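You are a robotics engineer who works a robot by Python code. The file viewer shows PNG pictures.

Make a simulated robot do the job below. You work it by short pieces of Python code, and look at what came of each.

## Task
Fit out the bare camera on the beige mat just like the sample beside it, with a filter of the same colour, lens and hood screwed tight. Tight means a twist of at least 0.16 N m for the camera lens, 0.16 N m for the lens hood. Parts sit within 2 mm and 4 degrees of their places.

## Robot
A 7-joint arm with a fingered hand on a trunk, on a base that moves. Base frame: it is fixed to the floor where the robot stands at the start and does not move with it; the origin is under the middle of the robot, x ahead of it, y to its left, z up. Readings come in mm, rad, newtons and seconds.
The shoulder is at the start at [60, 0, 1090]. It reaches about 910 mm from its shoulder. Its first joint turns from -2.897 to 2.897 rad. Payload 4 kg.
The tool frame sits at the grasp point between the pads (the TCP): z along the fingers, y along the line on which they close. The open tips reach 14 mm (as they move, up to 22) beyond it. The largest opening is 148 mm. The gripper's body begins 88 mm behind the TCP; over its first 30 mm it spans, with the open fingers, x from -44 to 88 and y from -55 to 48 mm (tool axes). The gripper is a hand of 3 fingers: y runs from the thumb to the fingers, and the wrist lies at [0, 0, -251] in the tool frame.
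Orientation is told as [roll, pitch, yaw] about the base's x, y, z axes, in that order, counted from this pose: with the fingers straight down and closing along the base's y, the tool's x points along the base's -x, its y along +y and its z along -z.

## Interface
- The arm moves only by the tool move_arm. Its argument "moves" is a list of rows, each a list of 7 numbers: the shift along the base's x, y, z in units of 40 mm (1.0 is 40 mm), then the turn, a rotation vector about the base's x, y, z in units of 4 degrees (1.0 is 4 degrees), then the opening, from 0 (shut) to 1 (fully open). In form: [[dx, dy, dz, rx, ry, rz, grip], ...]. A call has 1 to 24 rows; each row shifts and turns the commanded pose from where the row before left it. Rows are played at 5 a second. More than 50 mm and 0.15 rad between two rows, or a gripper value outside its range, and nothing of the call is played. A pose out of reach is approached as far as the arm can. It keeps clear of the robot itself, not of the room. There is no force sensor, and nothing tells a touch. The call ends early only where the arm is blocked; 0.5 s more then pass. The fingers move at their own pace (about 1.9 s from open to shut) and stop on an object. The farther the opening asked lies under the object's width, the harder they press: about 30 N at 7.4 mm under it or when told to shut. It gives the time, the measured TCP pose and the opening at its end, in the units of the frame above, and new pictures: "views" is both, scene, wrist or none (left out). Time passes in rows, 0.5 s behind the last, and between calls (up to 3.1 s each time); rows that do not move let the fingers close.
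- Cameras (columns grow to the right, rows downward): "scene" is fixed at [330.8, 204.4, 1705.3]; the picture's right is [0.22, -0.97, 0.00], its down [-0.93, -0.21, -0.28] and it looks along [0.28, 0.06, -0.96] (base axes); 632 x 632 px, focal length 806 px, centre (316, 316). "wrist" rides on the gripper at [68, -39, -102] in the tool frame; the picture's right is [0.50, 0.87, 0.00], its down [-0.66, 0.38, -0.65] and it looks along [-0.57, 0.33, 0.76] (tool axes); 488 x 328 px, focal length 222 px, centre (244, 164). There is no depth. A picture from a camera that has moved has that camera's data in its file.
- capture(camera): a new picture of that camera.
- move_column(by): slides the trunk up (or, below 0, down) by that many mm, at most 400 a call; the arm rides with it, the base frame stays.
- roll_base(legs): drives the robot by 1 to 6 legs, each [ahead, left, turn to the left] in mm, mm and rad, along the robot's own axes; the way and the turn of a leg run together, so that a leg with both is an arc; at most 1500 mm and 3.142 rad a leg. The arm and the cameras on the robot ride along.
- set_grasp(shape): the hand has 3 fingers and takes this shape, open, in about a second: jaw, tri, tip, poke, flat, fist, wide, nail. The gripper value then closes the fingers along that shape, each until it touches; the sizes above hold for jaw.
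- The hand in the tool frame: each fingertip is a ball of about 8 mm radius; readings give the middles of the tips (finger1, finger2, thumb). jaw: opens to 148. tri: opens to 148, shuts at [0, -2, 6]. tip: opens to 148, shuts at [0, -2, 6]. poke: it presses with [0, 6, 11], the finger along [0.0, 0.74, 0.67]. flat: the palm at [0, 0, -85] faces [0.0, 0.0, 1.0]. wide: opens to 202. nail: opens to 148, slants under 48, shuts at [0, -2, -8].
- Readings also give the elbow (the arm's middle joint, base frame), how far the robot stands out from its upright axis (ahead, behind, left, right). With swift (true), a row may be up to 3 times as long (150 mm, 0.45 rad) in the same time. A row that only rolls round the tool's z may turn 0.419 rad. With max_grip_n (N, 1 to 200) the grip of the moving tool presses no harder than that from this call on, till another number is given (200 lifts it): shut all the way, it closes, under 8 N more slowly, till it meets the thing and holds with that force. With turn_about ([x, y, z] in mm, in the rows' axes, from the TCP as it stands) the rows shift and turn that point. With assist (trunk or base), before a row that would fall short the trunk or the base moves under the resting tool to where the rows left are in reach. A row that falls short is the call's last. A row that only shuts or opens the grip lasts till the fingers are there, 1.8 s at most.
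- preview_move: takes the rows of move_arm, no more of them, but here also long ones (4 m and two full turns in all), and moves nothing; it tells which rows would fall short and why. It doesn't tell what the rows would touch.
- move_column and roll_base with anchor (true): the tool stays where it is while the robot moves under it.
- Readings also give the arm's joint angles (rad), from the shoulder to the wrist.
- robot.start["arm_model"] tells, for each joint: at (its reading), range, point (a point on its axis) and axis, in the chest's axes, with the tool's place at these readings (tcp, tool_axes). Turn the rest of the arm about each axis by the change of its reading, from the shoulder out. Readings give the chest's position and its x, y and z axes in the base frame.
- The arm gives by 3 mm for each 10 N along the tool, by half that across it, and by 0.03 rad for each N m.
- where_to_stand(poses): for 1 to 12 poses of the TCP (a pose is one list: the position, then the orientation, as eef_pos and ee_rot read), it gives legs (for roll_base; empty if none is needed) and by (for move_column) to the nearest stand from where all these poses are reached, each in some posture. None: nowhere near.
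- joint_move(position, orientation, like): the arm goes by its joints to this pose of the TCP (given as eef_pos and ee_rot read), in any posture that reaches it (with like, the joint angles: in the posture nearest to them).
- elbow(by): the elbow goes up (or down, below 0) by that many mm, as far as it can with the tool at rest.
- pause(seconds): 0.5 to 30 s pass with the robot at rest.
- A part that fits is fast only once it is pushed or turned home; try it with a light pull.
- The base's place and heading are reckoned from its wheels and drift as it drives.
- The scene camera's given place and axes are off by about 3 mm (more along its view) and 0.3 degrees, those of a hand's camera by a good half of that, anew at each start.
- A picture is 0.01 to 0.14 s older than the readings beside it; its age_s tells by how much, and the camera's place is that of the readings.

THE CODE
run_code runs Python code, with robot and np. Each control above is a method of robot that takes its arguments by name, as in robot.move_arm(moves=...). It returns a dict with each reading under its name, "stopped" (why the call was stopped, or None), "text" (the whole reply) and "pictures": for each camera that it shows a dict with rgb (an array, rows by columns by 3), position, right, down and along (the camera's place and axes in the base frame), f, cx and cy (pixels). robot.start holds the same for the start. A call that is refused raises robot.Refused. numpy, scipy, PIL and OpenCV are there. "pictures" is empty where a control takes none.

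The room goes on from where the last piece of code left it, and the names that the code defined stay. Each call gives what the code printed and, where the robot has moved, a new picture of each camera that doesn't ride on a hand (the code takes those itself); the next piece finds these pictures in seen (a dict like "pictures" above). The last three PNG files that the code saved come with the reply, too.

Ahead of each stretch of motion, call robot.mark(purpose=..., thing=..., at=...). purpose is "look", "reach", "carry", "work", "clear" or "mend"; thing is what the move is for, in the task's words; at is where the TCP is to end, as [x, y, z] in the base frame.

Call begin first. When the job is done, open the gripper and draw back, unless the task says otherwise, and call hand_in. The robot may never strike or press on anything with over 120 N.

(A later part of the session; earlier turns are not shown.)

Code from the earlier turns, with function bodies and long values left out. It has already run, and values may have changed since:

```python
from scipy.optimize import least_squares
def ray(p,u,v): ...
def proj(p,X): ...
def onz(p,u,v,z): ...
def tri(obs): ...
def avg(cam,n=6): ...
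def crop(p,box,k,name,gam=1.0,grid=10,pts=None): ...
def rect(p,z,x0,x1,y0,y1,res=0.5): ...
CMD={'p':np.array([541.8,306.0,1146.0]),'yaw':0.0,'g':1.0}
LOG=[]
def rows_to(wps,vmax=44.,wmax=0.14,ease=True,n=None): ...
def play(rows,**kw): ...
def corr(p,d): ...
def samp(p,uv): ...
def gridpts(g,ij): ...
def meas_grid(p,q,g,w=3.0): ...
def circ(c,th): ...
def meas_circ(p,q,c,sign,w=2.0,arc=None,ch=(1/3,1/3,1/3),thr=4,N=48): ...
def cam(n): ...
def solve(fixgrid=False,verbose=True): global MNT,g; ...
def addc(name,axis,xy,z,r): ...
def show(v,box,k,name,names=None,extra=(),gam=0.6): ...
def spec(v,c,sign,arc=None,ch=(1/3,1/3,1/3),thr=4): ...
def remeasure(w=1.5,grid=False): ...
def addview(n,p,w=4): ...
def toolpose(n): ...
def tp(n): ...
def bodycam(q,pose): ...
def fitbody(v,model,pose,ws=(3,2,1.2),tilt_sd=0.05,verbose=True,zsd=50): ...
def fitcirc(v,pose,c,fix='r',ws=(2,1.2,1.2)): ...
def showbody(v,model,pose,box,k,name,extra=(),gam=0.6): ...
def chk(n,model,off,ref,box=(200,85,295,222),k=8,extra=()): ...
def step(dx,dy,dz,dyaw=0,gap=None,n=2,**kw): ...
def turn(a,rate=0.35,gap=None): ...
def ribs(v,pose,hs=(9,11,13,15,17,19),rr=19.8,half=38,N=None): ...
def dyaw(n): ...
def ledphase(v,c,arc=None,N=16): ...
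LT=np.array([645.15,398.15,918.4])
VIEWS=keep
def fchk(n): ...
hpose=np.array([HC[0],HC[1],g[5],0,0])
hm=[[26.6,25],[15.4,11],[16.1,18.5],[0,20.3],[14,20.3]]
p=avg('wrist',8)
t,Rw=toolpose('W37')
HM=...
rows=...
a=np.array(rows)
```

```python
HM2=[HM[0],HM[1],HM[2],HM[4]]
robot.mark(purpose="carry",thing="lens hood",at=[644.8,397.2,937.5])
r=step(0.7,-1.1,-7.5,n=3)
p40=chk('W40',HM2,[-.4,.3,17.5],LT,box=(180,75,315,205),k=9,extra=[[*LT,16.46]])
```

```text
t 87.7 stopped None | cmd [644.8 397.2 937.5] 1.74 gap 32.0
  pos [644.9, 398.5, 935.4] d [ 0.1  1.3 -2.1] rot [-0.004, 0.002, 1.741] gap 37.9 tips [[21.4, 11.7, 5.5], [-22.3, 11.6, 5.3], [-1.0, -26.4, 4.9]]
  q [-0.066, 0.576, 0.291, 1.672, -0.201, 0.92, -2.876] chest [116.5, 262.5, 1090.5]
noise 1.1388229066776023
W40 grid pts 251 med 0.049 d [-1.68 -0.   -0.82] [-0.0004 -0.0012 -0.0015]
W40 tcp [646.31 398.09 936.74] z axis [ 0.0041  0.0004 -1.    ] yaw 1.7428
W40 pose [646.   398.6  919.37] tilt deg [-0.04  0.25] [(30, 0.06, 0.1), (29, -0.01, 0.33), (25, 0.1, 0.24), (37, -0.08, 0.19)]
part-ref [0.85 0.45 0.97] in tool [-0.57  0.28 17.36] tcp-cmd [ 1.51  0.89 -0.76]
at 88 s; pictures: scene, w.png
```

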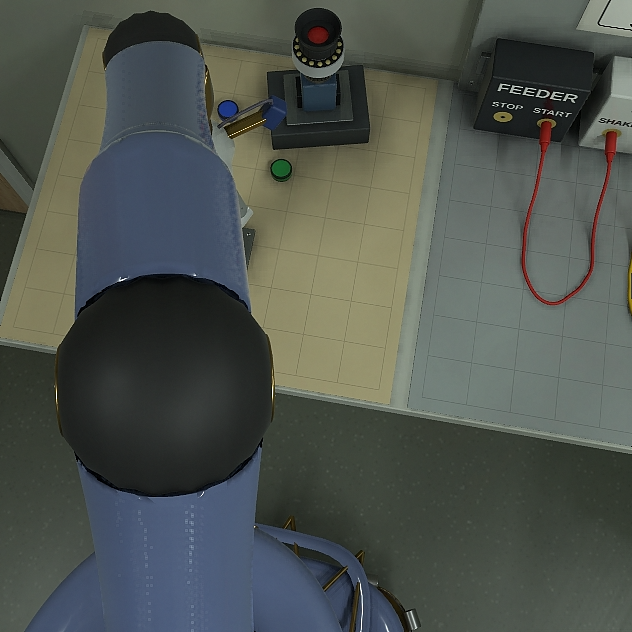

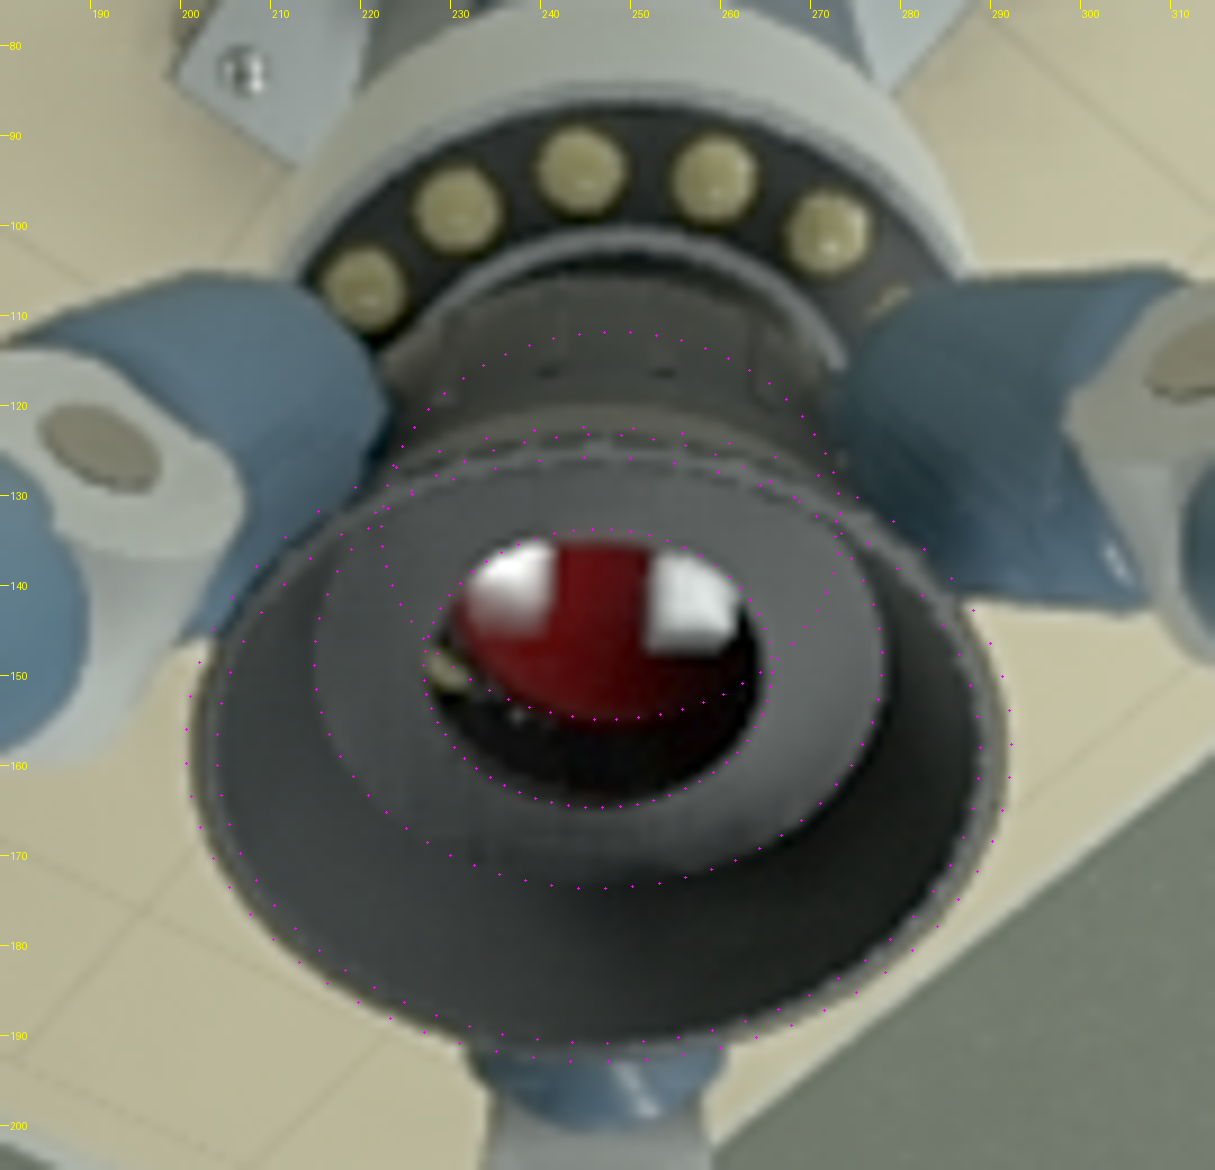

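```python
robot.mark(purpose="carry",thing="lens hood",at=[644.1,396.8,932.7])
gq=32/148
rows=[[-0.7/40,-0.45/40,0,0,0,0,gq],[0,0,-1.3/40,0,0,0,gq],[0,0,-1.8/40,0,0,0,gq],[0,0,-1.7/40,0,0,0,gq]]
r=play(rows)
p41=chk('W41',HM2,[-.4,.3,17.3],LT,box=(180,75,315,205),k=9,extra=[[*LT,16.46]])
```

```text
t 88.9 stopped None | cmd [644.1 396.8 932.7] 1.74 gap 32.0
  pos [644.3, 398.5, 932.6] d [ 0.2  1.8 -0.1] rot [-0.003, 0.002, 1.743] gap 37.9 tips [[21.4, 11.7, 5.5], [-22.3, 11.6, 5.3], [-1.0, -26.4, 4.9]]
  q [-0.063, 0.579, 0.291, 1.681, -0.202, 0.908, -2.878] chest [116.5, 262.7, 1090.5]
noise 1.7628500154649687
W41 grid pts 254 med 0.043 d [-1.35 -0.49 -0.49] [-0.0016 -0.0002 -0.0006]
W41 tcp [645.65 396.97 932.28] z axis [ 0.0044  0.0007 -1.    ] yaw 1.7433
W41 pose [645.25 397.79 914.93] tilt deg [0.18 0.14] [(30, 0.07, 0.11), (29, 0.01, 0.19), (27, 0.08, 0.19), (39, -0.11, 0.26)]
part-ref [ 0.1  -0.36 -3.47] in tool [-0.88  0.33 17.35] tcp-cmd [ 1.55  0.22 -0.42]
at 89 s; pictures: scene, w.png
```

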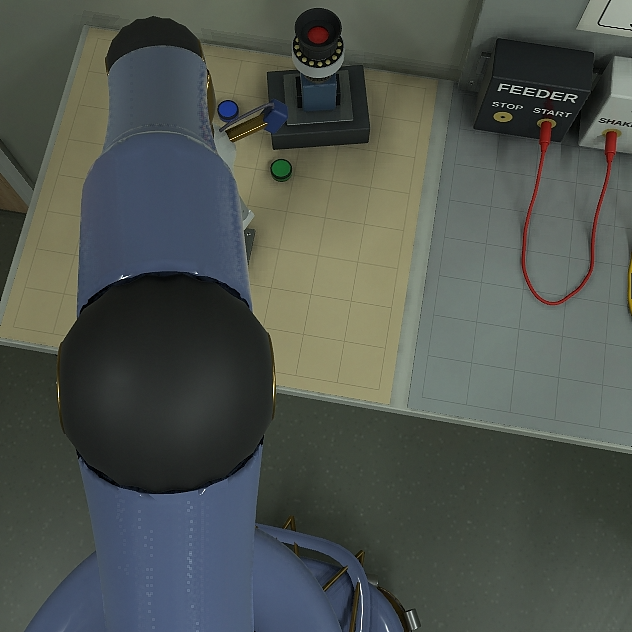

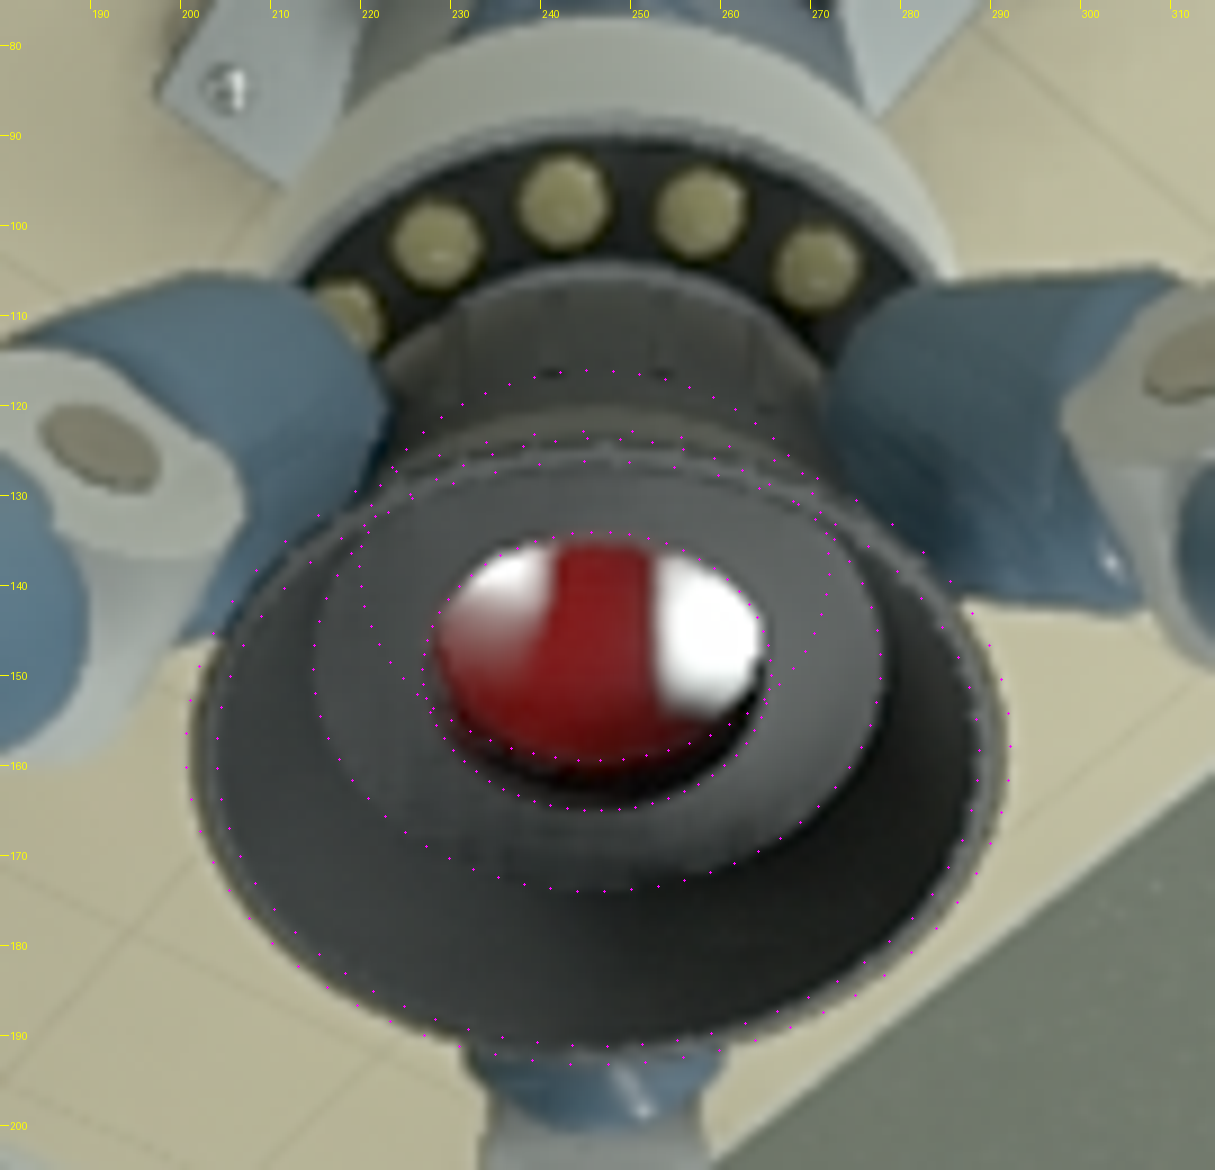

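```python
r=step(0,0.4,-2.2,n=2)
p42=chk('W42',HM2,[-.6,.3,17.2],LT,box=(180,75,315,205),k=9,extra=[[*LT,16.46]]);print('lag',dyaw('W42'))
```

```text
t 89.5 stopped None | cmd [644.1 397.2 930.5] 1.74 gap 32.0
  pos [644.3, 398.3, 930.5] d [0.2 1.2 0. ] rot [-0.003, 0.0, 1.743] gap 37.8 tips [[21.4, 11.7, 5.5], [-22.3, 11.6, 5.3], [1.2, -25.0, 5.3]]
  q [-0.063, 0.581, 0.291, 1.682, -0.204, 0.904, -2.876] chest [116.3, 262.8, 1090.5]
noise 1.3245553590003618
W42 grid pts 254 med 0.044 d [-1.49 -0.84 -0.15] [ 0.0002  0.0003 -0.0021]
W42 tcp [645.57 397.37 931.23] z axis [ 0.0043  0.0013 -1.    ] yaw 1.7436
W42 pose [645.1  398.09 914.02] tilt deg [0.24 0.21] [(30, 0.06, 0.13), (30, 0.01, 0.15), (27, 0.09, 0.19), (36, -0.09, 0.22)]
part-ref [-0.05 -0.06 -4.38] in tool [-0.78  0.42 17.21] tcp-cmd [1.47 0.22 0.73]
lag 0.0036
at 90 s; pictures: scene, w.png
```

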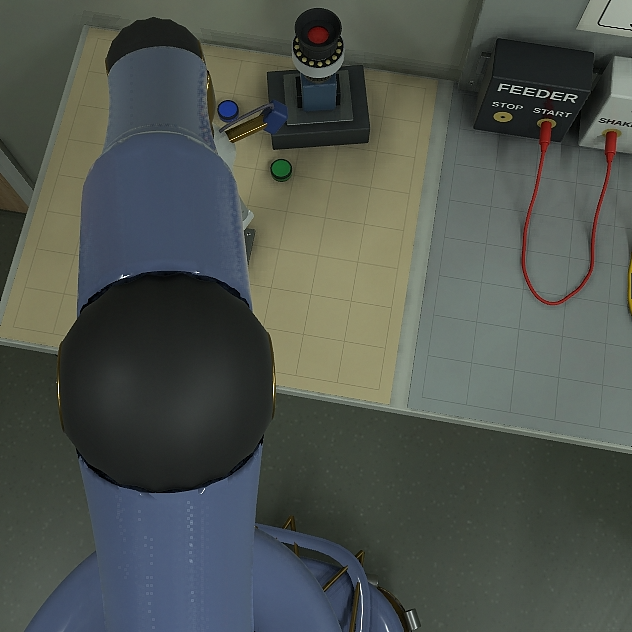

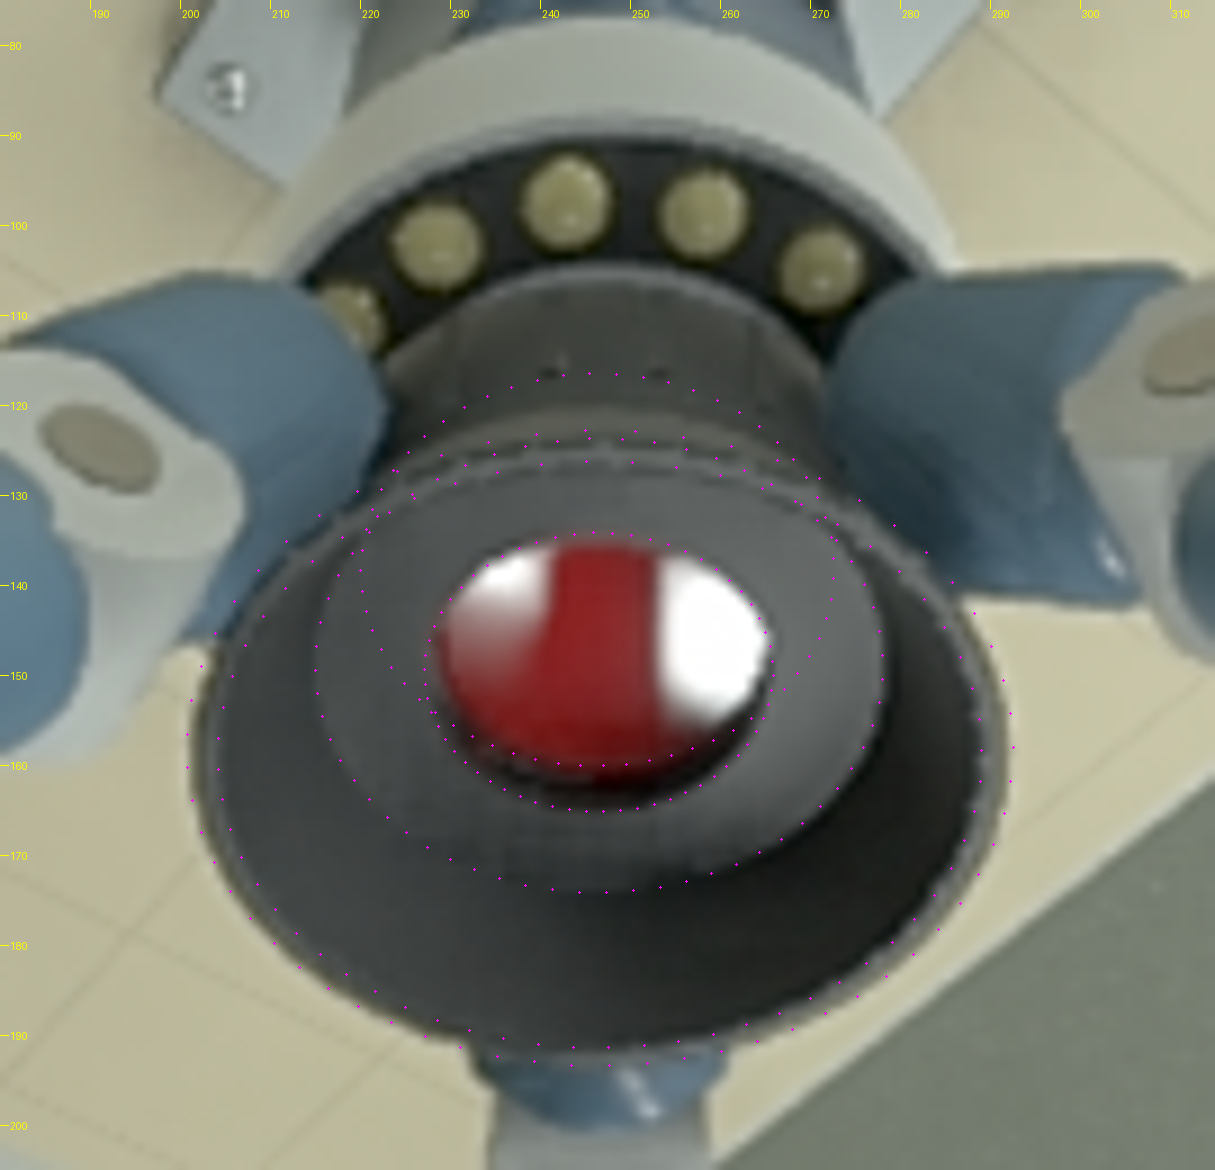

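```python
robot.mark(purpose="work",thing="lens hood",at=[644.3,397.8,929.8])
def hchk(n):
    ps=chk(n,HM2,[-.5,.3,17.3],LT,box=(180,75,315,205),k=9)
    a=fitbody(n,HM2,[645.15,398.15,ps[2],0,0],tilt_sd=0.001,verbose=False)
    tips=np.array(LOG[-1][1]['fingertips']);ang=np.degrees(np.arctan2(tips[:,1],tips[:,0]))-[30,150,-90]
    print('   upright fit',np.round(a[:3]-LT,2),'lag',dyaw(n),'finger drag deg',np.round(ang,1))
    return a
rows=[[0.2/40,0.6/40,-0.7/40,0,0,-np.degrees(0.14)/4,gq]]+turn(-2.9,0.33)
r=play(rows)
p43=hchk('W43')
```

```text
t 92.1 stopped None | cmd [644.3 397.8 929.8] -1.3 gap 32.0
  pos [644.7, 398.6, 931.0] d [0.4 0.9 1.2] rot [-0.001, 0.001, -1.292] gap 38.1 tips [[21.6, 12.7, 5.2], [-21.4, 13.0, 5.3], [1.2, -25.0, 5.3]]
  q [-0.581, 0.604, -0.41, 1.676, 0.291, 0.923, -0.22] chest [116.4, 262.4, 1090.3]
noise 3.445465255638414
W43 grid pts 301 med 0.06 d [ 1.25 -0.79 -0.68] [-0.0011  0.002  -0.0013]
W43 tcp [644.53 398.3  930.58] z axis [-0.0006  0.0016 -1.    ] yaw -1.2902
W43 pose [645.39 397.86 913.29] tilt deg [-0.09 -0.15] [(29, -0.05, 0.13), (16, 0.12, 0.17), (26, 0.03, 0.13), (31, 0.01, 0.4)]
part-ref [ 0.24 -0.29 -5.11] in tool [-0.69  0.71 17.29] tcp-cmd [0.23 0.55 0.78]
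   upright fit [ 0.21 -0.26 -5.09] lag 0.0098 finger drag deg [ 0.5 -1.3  2.7]
at 92 s; pictures: scene, w.png
```

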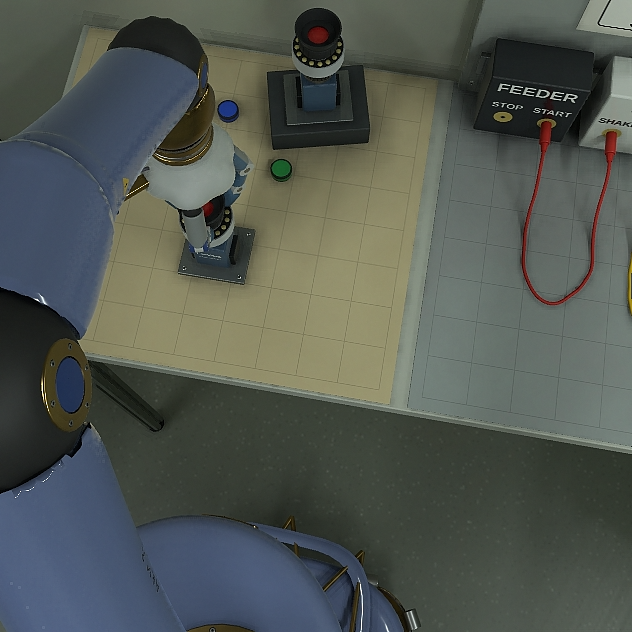

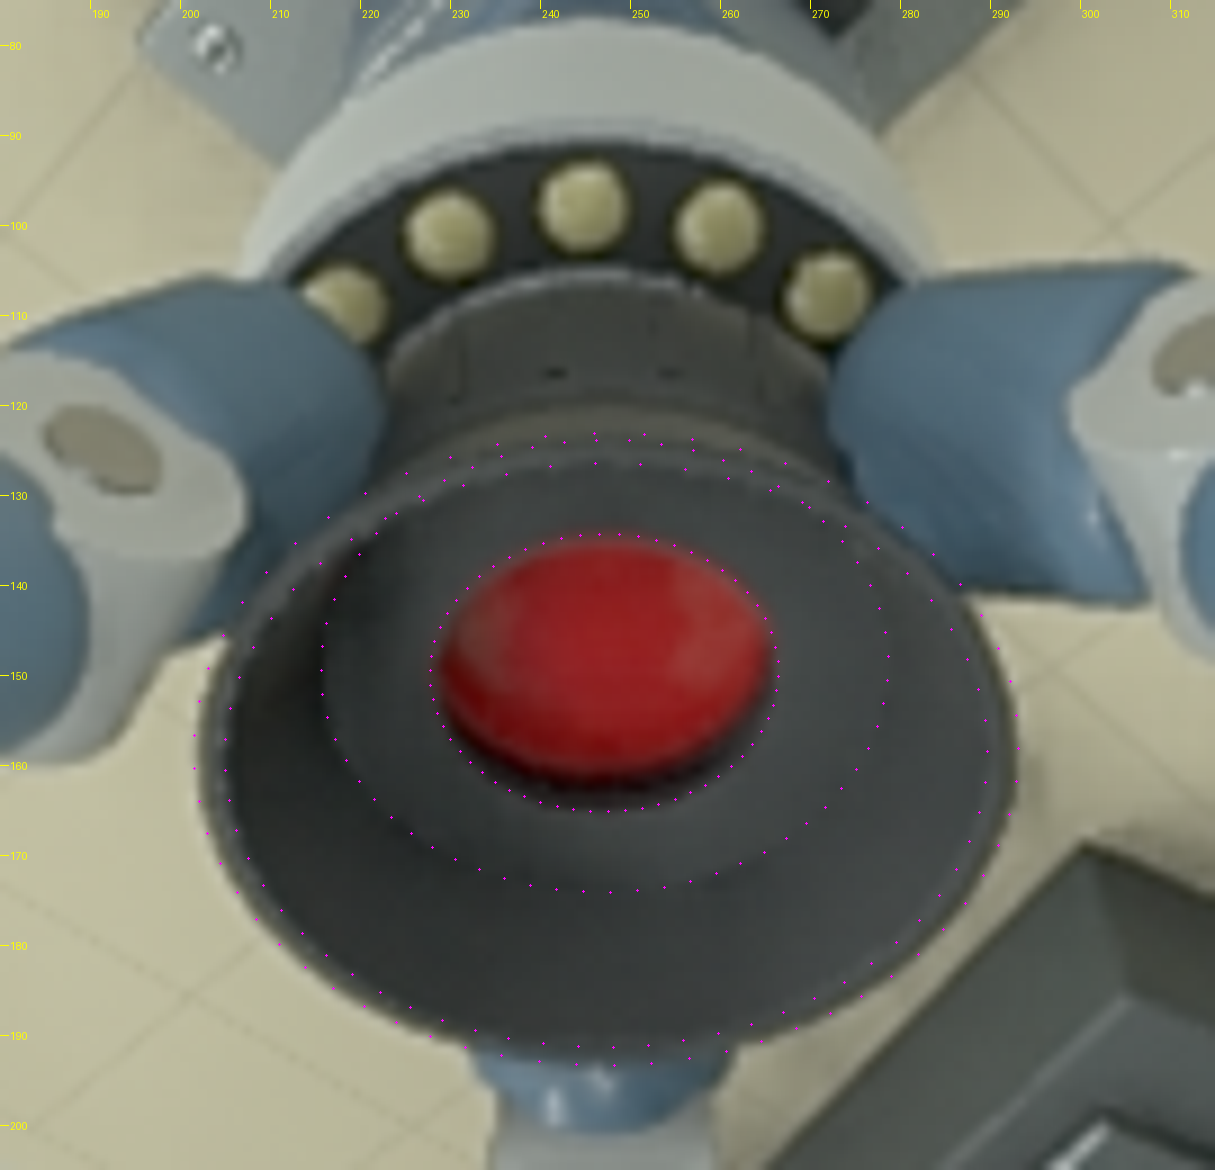

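```python
def zonly(n,z0):
    p=VIEWS[n]['p'];q=cam(n);z=z0
    for w in (2,1.2):
        ps=np.array([645.15,398.15,z,0,0]);ms=[(c,meas_circ(p,bodycam(q,ps),[0,0,c[0],c[1]],c[2],w,c[3],(1/3,1/3,1/3),3,72)) for c in HM2]
        def res(x):
            b=bodycam(q,np.array([645.15,398.15,x[0],0,0]))
            return np.concatenate([((proj(b,circ([0,0,c[0],c[1]],m[0]))-m[1])*m[2]).sum(1)/.25 for c,m in ms if m is not None])
        z=least_squares(res,[z],loss='cauchy').x[0]
    return round(z-LT[2],2)
print(zonly('W42',914),zonly('W43',913.5))
def drag():
    tips=np.array(LOG[-1][1]['fingertips']);return (np.degrees(np.arctan2(tips[:2,1],tips[:2,0]))-[30,150]).mean()
r=play(turn(-1.6,0.3));p44=hchk('W44');print('depth',zonly('W44',p44[2]),'drag',drag())
if drag()>-4:
    r=play(turn(-1.6,0.3));p45=hchk('W45');print('depth',zonly('W45',p45[2]),'drag',drag())
```

```text
-4.43 -4.79
t 93.9 stopped None | cmd [644.3 397.8 929.8] -2.9 gap 32.0
  pos [644.7, 398.1, 930.9] d [0.4 0.4 1.1] rot [0.003, 0.006, -2.89] gap 38.1 tips [[20.9, 12.1, 5.6], [-21.8, 11.9, 5.1], [1.2, -25.0, 5.3]]
  q [-0.827, 0.702, -0.773, 1.682, 0.565, 0.99, 1.178] chest [116.6, 262.7, 1090.8]
noise 1.7875094708370702
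W44 grid pts 261 med 0.046 d [-0.58 -1.11 -1.41] [-0.     -0.0007  0.0002]
W44 tcp [645.26 398.48 930.42] z axis [ 0.0049 -0.001  -1.    ] yaw -2.8919
W44 pose [645.01 398.14 913.49] tilt deg [0.14 0.18] [(29, -0.01, 0.2), (36, 0.03, 0.23), (27, 0.07, 0.15), (41, -0.07, 0.17)]
part-ref [-0.14 -0.01 -4.91] in tool [-0.4   0.23 16.94] tcp-cmd [0.96 0.73 0.62]
   upright fit [-0.11 -0.06 -4.94] lag 0.0081 finger drag deg [0.1 1.4 2.7]
depth -4.83 drag 0.7198559581637571
t 95.7 stopped None | cmd [644.3 397.8 929.8] -4.5 gap 32.0
  pos [644.7, 399.1, 930.0] d [0.4 1.4 0.2] rot [0.0, -0.002, 1.786] gap 38.0 tips [[20.9, 12.1, 5.6], [-21.8, 11.9, 5.1], [1.2, -25.0, 5.3]]
  q [-1.005, 0.883, -1.108, 1.677, 0.862, 1.148, 2.583] chest [116.3, 262.4, 1090.7]
noise 1.1898098921930105
W45 grid pts 257 med 0.045 d [-1.48  0.79 -1.15] [ 0.0005  0.001  -0.0028]
W45 tcp [645.68 397.5  930.24] z axis [ 0.0004  0.0031 -1.    ] yaw 1.7888
W45 pose [645.12 398.13 913.27] tilt deg [0.2  0.13] [(30, 0.08, 0.12), (32, 0.02, 0.18), (27, 0.02, 0.14), (36, -0.09, 0.21)]
part-ref [-0.03 -0.02 -5.13] in tool [-0.68  0.43 16.97] tcp-cmd [ 1.38 -0.25  0.44]
   upright fit [-0.01 -0.06 -5.12] lag 0.0056 finger drag deg [0.1 1.4 2.7]
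depth -5.15 drag 0.7198559581637571
at 96 s; pictures: scene, w.png
```

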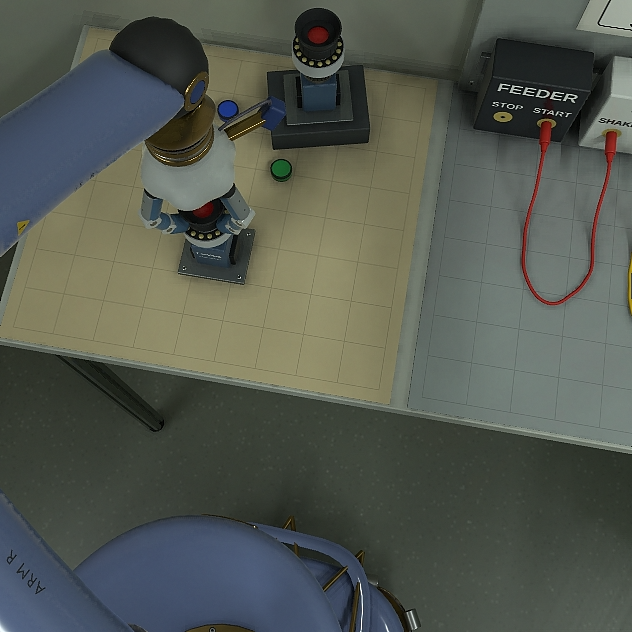

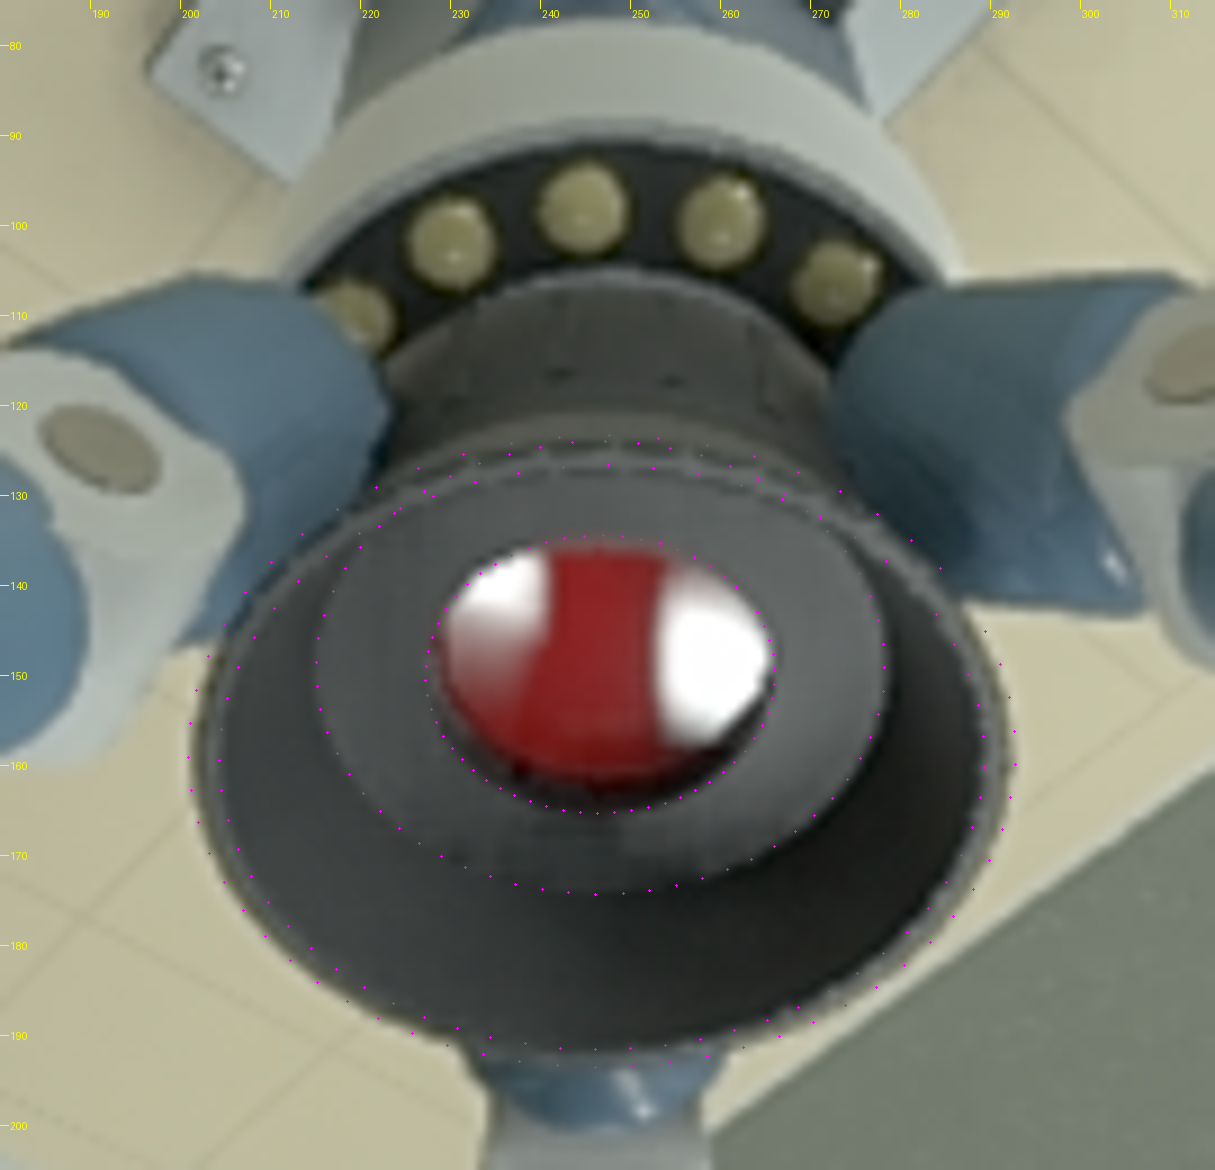

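```python
robot.mark(purpose="work",thing="lens hood",at=[644.3,397.8,929.8])
r=play([[0,0,0,0,0,0,53/148]]+turn(6.24,0.4,53)+[[0,0,0,0,0,0,32/148]],max_grip_n=15)
p46=hchk('W46');print('depth',zonly('W46',p46[2]),'drag',drag())
d0=drag();NV=47
for i in range(6):
    r=play(turn(-1.04,0.3));n='W%d'%NV;NV+=1
    ps=hchk(n);print('depth',zonly(n,ps[2]),'drag',drag())
    if drag()<-3.5 or np.linalg.norm(np.array(r['eef_pos'])-CMD['p'])>4: break
```

```text
t 101.5 stopped None | cmd [644.3 397.8 929.8] 1.74 gap 32.0
  pos [644.7, 398.2, 929.4] d [ 0.4  0.4 -0.4] rot [0.002, 0.004, 1.744] gap 38.2 tips [[21.3, 12.4, 4.4], [-22.0, 13.9, 4.8], [1.2, -25.0, 5.3]]
  q [-0.059, 0.592, 0.304, 1.674, -0.218, 0.911, -2.864] chest [116.5, 262.5, 1090.4]
noise 1.4988792071048762
W46 grid pts 253 med 0.045 d [-1.37 -0.   -0.87] [-0.0003  0.0006 -0.002 ]
W46 tcp [646.14 397.54 929.24] z axis [-0.0003 -0.0037 -1.    ] yaw 1.743
W46 pose [645.09 398.17 913.24] tilt deg [0.18 0.07] [(30, 0.07, 0.12), (31, -0.03, 0.18), (27, 0.06, 0.25), (36, -0.08, 0.25)]
part-ref [-0.06  0.02 -5.16] in tool [-0.86  0.91 16.  ] tcp-cmd [ 1.84 -0.21 -0.56]
   upright fit [-0.06 -0.   -5.16] lag 0.003 finger drag deg [ 0.2 -2.3  2.7]
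depth -5.12 drag -1.039602689709767
t 102.9 stopped None | cmd [644.3 397.8 929.8] 0.7 gap 32.0
  pos [644.2, 398.6, 929.3] d [-0.1  0.9 -0.5] rot [0.004, 0.001, 0.702] gap 37.7 tips [[21.3, 12.4, 4.4], [-22.0, 13.9, 4.8], [1.2, -25.0, 5.3]]
  q [-0.237, 0.572, 0.056, 1.676, -0.037, 0.895, -1.963] chest [116.6, 262.5, 1090.8]
noise 2.467061489999378
W47 grid pts 267 med 0.061 d [0.27 0.15 0.31] [-0.0013  0.0008 -0.0005]
W47 tcp [645.19 397.33 929.15] z axis [-0.002   0.0019 -1.    ] yaw 0.7045
W47 pose [645.35 398.6  912.71] tilt deg [ 0.68 -0.54] [(30, -0.01, 0.1), (15, -0.0, 0.21), (27, 0.02, 0.12), (26, -0.0, 0.24)]
part-ref [ 0.2   0.45 -5.69] in tool [-0.94  0.82 16.45] tcp-cmd [ 0.89 -0.42 -0.65]
   upright fit [ 0.11  0.38 -5.71] lag 0.0045 finger drag deg [ 0.2 -2.3  2.7]
depth -5.37 drag -1.039602689709767
t 104.2 stopped None | cmd [644.3 397.8 929.8] -0.34 gap 32.0
  pos [644.1, 399.2, 927.8] d [-0.2  1.4 -2. ] rot [0.0, 0.001, -0.338] gap 37.7 tips [[21.3, 12.4, 4.4], [-22.0, 13.9, 4.8], [1.2, -25.0, 5.3]]
  q [-0.428, 0.579, -0.199, 1.676, 0.14, 0.902, -1.058] chest [117.1, 262.6, 1089.8]
noise 4.076738175496847
W48 grid pts 328 med 0.064 d [ 0.55 -0.02 -1.45] [ 0.0011 -0.     -0.0024]
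W48 tcp [644.54 397.7  929.1 ] z axis [-0.0025  0.0005 -1.    ] yaw -0.3363
W48 pose [645.62 398.09 912.78] tilt deg [ 0.18 -0.93] [(30, 0.05, 0.14), (23, -0.09, 0.23), (21, -0.09, 0.09)]
part-ref [ 0.47 -0.06 -5.62] in tool [-0.93  0.73 16.32] tcp-cmd [ 0.24 -0.05 -0.7 ]
   upright fit [ 0.37 -0.07 -5.63] lag 0.0037 finger drag deg [ 0.2 -2.3  2.7]
depth -5.26 drag -1.039602689709767
t 105.8 stopped None | cmd [644.3 397.8 929.8] -1.38 gap 32.0
  pos [644.4, 399.6, 927.7] d [ 0.1  1.9 -2.1] rot [-0.002, -0.004, -1.378] gap 37.8 tips [[20.4, 11.9, 4.9], [-22.3, 12.0, 4.2], [1.2, -25.0, 5.3]]
  q [-0.588, 0.609, -0.417, 1.672, 0.29, 0.925, -0.129] chest [117.2, 262.5, 1089.9]
noise 2.4458990455317333
W49 grid pts 290 med 0.059 d [ 0.38 -1.43 -1.05] [ 0.0002 -0.0004 -0.0011]
W49 tcp [644.5  398.81 929.  ] z axis [-0.0028 -0.0031 -1.    ] yaw -1.3785
W49 pose [645.27 397.88 912.63] tilt deg [-0.41 -0.4 ] [(29, -0.03, 0.12), (18, 0.13, 0.18), (27, -0.06, 0.15), (28, 0.09, 0.32)]
part-ref [ 0.12 -0.27 -5.77] in tool [-1.02  0.64 16.37] tcp-cmd [ 0.2   1.06 -0.8 ]
   upright fit [ 0.05 -0.18 -5.71] lag 0.0015 finger drag deg [0.3 1.7 2.7]
depth -5.54 drag 0.9855026107896592
t 107.2 stopped None | cmd [644.3 397.8 929.8] -2.42 gap 32.0
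  pos [645.6, 399.7, 928.4] d [ 1.3  1.9 -1.4] rot [-0.007, 0.0, -2.417] gap 37.8 tips [[20.4, 11.9, 4.9], [-22.3, 12.0, 4.2], [1.2, -25.0, 5.3]]
  q [-0.745, 0.668, -0.654, 1.67, 0.482, 0.972, 0.763] chest [117.1, 262.5, 1090.0]
noise 3.308948066967407
W50 grid pts 228 med 0.049 d [-0.31 -1.39 -1.44] [ 0.0001 -0.0009 -0.0003]
W50 tcp [645.52 398.99 928.84] z axis [-0.0058  0.0053 -1.    ] yaw -2.4179
W50 pose [645.14 398.07 912.66] tilt deg [-0.02 -0.19] [(30, 0.04, 0.13), (33, 0.11, 0.19), (26, 0.03, 0.18), (34, -0.1, 0.15)]
part-ref [-0.01 -0.08 -5.74] in tool [-0.88  0.56 16.17] tcp-cmd [ 1.22  1.24 -0.96]
   upright fit [-0.05 -0.08 -5.74] lag 0.0021 finger drag deg [0.3 1.7 2.7]
depth -5.67 drag 0.9855026107896592
t 108.5 stopped None | cmd [644.3 397.8 929.8] -3.46 gap 32.0
  pos [646.5, 397.5, 927.4] d [ 2.2 -0.2 -2.4] rot [-0.004, -0.001, 2.823] gap 37.7 tips [[20.4, 11.9, 4.9], [-22.3, 12.0, 4.2], [1.2, -25.0, 5.3]]
  q [-0.89, 0.757, -0.885, 1.679, 0.67, 1.035, 1.67] chest [117.0, 262.4, 1090.3]
noise 1.7734497762502117
W51 grid pts 240 med 0.048 d [ 0.13 -0.26 -1.73] [-0.001  -0.0008 -0.0016]
W51 tcp [646.15 398.22 928.63] z axis [ 0.0016  0.0056 -1.    ] yaw 2.8247
W51 pose [645.   398.12 912.66] tilt deg [0.19 0.51] [(24, 0.04, 0.36), (32, 0.1, 0.17), (27, 0.13, 0.13), (45, -0.11, 0.15)]
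part-ref [-0.15 -0.03 -5.74] in tool [-1.07  0.55 15.97] tcp-cmd [ 1.85  0.47 -1.17]
   upright fit [-0.09 -0.09 -5.74] lag 0.0015 finger drag deg [0.3 1.7 2.7]
depth -5.62 drag 0.9855026107896592
t 109.8 stopped None | cmd [644.3 397.8 929.8] -4.5 gap 32.0
  pos [646.0, 397.4, 927.6] d [ 1.7 -0.4 -2.2] rot [-0.004, -0.001, 1.783] gap 37.6 tips [[20.4, 11.9, 4.9], [-22.4, 13.1, 5.3], [1.2, -25.0, 5.3]]
  q [-1.0, 0.873, -1.093, 1.682, 0.852, 1.133, 2.59] chest [117.0, 262.6, 1090.1]
noise 2.924018588853876
W52 grid pts 258 med 0.05 d [-2.16 -0.44 -0.67] [-0.0009  0.0026 -0.0022]
W52 tcp [645.99 397.43 928.7 ] z axis [ 0.0043  0.0035 -1.    ] yaw 1.7872
W52 pose [645.08 398.12 912.56] tilt deg [0.03 0.06] [(30, 0.06, 0.13), (31, -0.0, 0.27), (27, 0.04, 0.22), (35, -0.08, 0.25)]
part-ref [-0.07 -0.03 -5.84] in tool [-0.83  0.83 16.14] tcp-cmd [ 1.69 -0.32 -1.1 ]
   upright fit [-0.06 -0.04 -5.84] lag 0.004 finger drag deg [ 0.3 -0.3  2.7]
depth -5.82 drag -0.03178682718444037
at 110 s; pictures: scene, w.png
```

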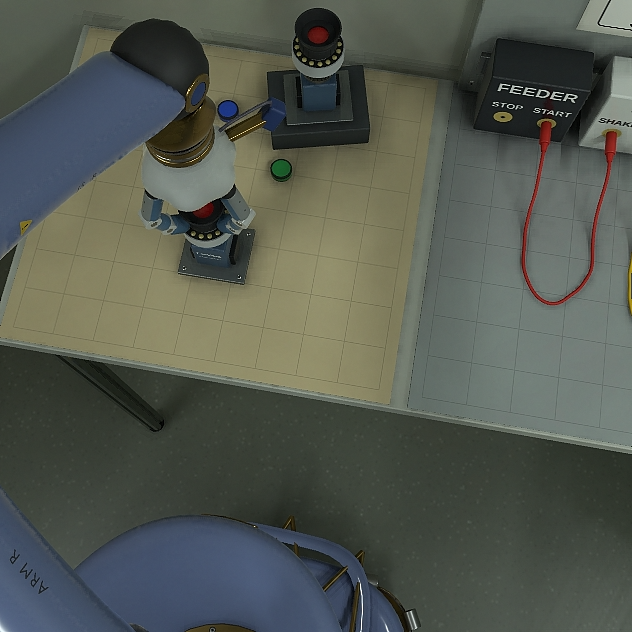

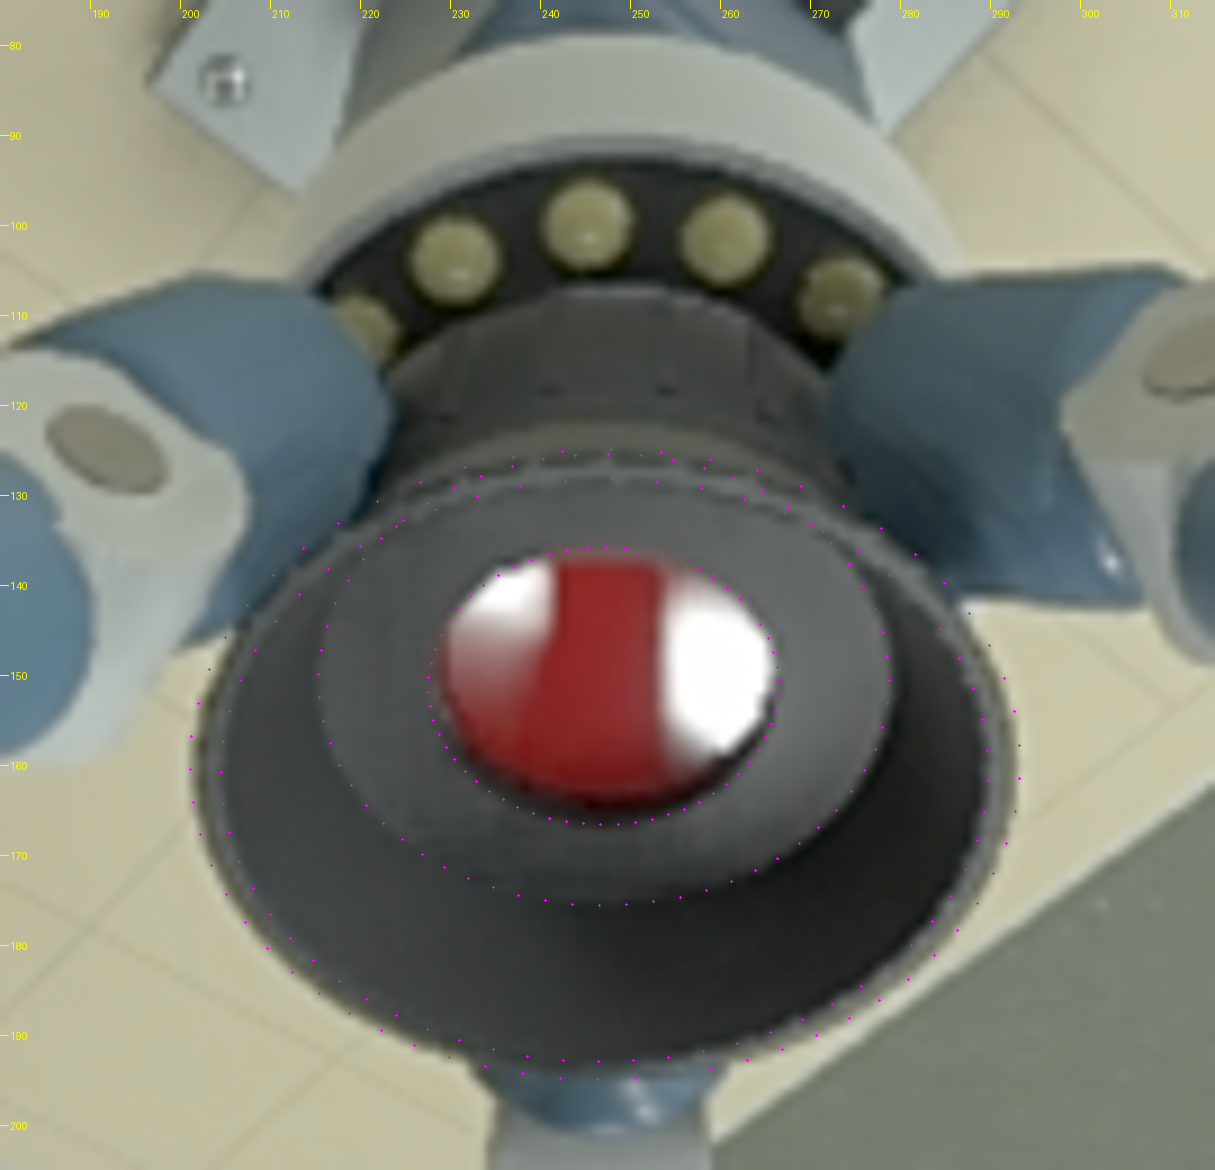

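```python
import io,contextlib
def quiet(f,*a,**k):
    with contextlib.redirect_stdout(io.StringIO()): return f(*a,**k)
def hood_state():
    global NV
    n='W%d'%NV;NV+=1;ps=quiet(hchk,n);r=LOG[-1][1]
    print(n,'yaw',round(CMD['yaw'],2),'depth',zonly(n,ps[2]),'lag',dyaw(n),'drag',round(drag(),1),'gap',r['finger_gap'],'d',np.round(np.array(r['eef_pos'])-CMD['p'],1),r['fingertips'],r['stopped'])
    return n
robot.mark(purpose="work",thing="lens hood",at=[644.3,397.8,929.8])
r=quiet(play,[[0,0,0,0,0,0,53/148]]+turn(6.24,0.4,53)+[[0,0,0,0,0,0,32/148]])
hood_state()
for i in range(8):
    r=quiet(play,turn(-0.78,0.3));n=hood_state()
    if drag()<-3.5 or dyaw(n)>0.011 or np.linalg.norm(np.array(r['eef_pos'])-CMD['p'])>4.5: break
```

```text
W53 yaw 1.74 depth -5.83 lag 0.0022 drag 1.4 gap 39.2 d [ 0.5  1.8 -2.4] [[22.3, 13.2, 5.5], [-22.4, 11.8, 6.0], [0.0, -26.3, 4.9]] None
W54 yaw 0.96 depth -6.11 lag -0.0001 drag 1.4 gap 38.9 d [ 0.9  1.4 -2.2] [[22.3, 13.2, 5.5], [-22.4, 11.8, 6.0], [0.0, -25.2, 5.0]] None
W55 yaw 0.18 depth -6.06 lag 0.0047 drag 2.1 gap 37.7 d [ 1.   1.6 -1.9] [[21.8, 13.6, 6.2], [-22.4, 11.8, 6.0], [0.5, -26.5, 5.6]] None
W56 yaw -0.6 depth -6.12 lag 0.0002 drag 2.1 gap 38.3 d [ 1.9 -0.1 -2.2] [[21.8, 13.6, 6.2], [-22.4, 11.8, 6.0], [-1.0, -25.1, 5.0]] None
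W57 yaw -1.38 depth -6.24 lag 0.0011 drag 0.7 gap 39.1 d [ 1.8  0.9 -3.3] [[21.6, 12.1, 4.9], [-22.4, 11.8, 6.0], [-0.4, -26.2, 5.2]] None
W58 yaw -2.16 depth -6.48 lag 0.0062 drag 0.7 gap 38.3 d [ 1.8  0.6 -3. ] [[21.6, 12.1, 4.9], [-22.4, 11.8, 6.0], [-0.4, -26.2, 5.2]] None
W59 yaw -2.94 depth -6.34 lag 0.0023 drag 1.0 gap 38.6 d [ 1.4  0.9 -3.1] [[21.0, 12.0, 5.4], [-22.4, 11.8, 6.0], [-0.4, -25.1, 5.4]] None
W60 yaw -3.72 depth -6.31 lag 0.0005 drag 0.3 gap 38.0 d [ 1.1  0.9 -1.5] [[21.7, 11.7, 5.2], [-22.4, 11.8, 6.0], [0.2, -25.9, 4.7]] None
W61 yaw -4.5 depth -6.52 lag 0.0066 drag -4.4 gap 38.1 d [-0.2  1.8 -1.8] [[23.2, 11.0, 6.1], [-20.4, 13.8, 5.3], [0.2, -25.9, 4.7]] None
at 127 s; pictures: scene, w.png
```

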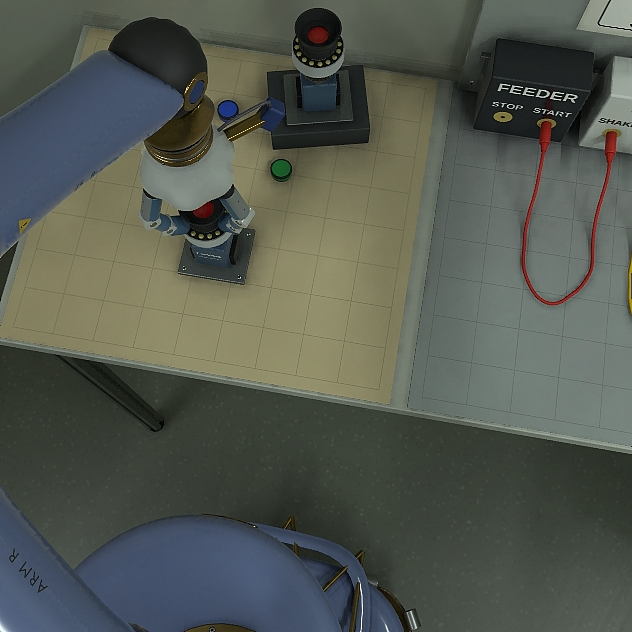

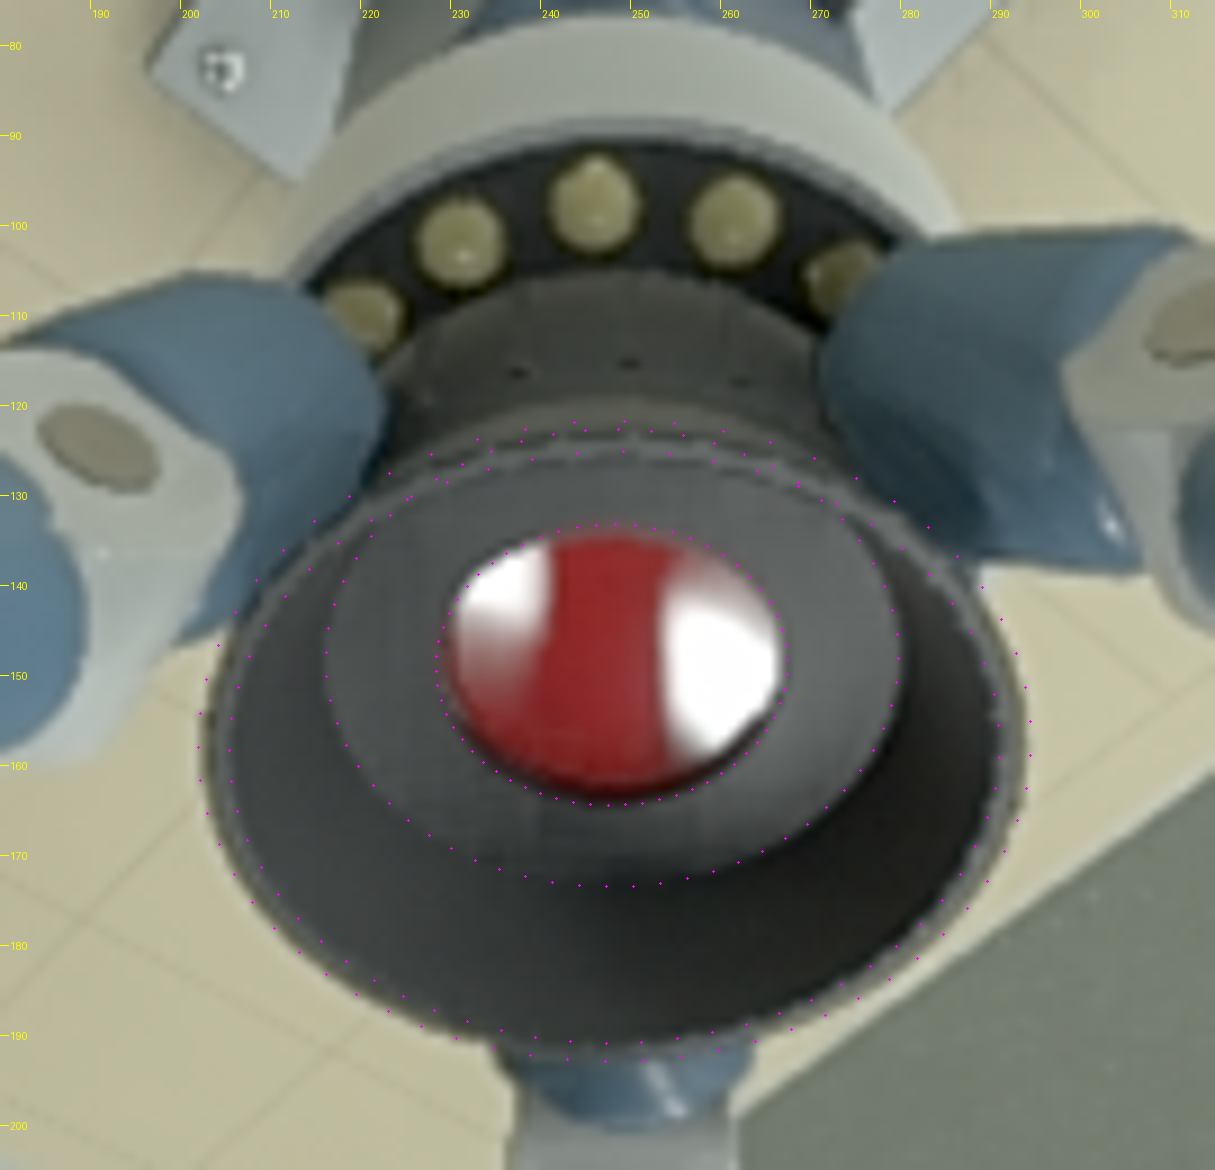

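```python
def hribs(n,z=None):
    ps=[645.15,398.15,LT[2]-6.5 if z is None else z,0,0]
    ribs(n,ps,hs=(12.0,12.5,13.0,13.5),rr=20.6,half=35,N=18)
hribs('W52',LT[2]-5.82);hribs('W53',LT[2]-5.83);hribs('W60');hribs('W61')
robot.mark(purpose="work",thing="lens hood",at=[644.3,397.8,929.8])
r=quiet(play,[[0,0,0,0,0,0,30/148]]+turn(-0.08,0.1,30),max_grip_n=25)
n=hood_state();hribs(n);print(r['joint angles'])
```

```text
W52 ribs 18 world phase 2.48 hand phase 9.38 of 20.0 amp 0.6
W53 ribs 18 world phase 3.16 hand phase 11.95 of 20.0 amp 0.4
W60 ribs 18 world phase 7.19 hand phase 9.21 of 20.0 amp 0.5
W61 ribs 18 world phase 10.58 hand phase 16.49 of 20.0 amp 0.6
W62 yaw -4.58 depth -6.62 lag 0.0062 drag -1.7 gap 38.1 d [-0.1  1.8 -2.1] [[22.3, 11.3, 5.4], [-20.7, 12.1, 4.7], [0.0, -24.9, 5.4]] None
W62 ribs 18 world phase 3.42 hand phase 14.3 of 20.0 amp 0.3
[-1.007, 0.883, -1.105, 1.682, 0.864, 1.14, 2.66]
at 128 s; pictures: scene, w.png
```

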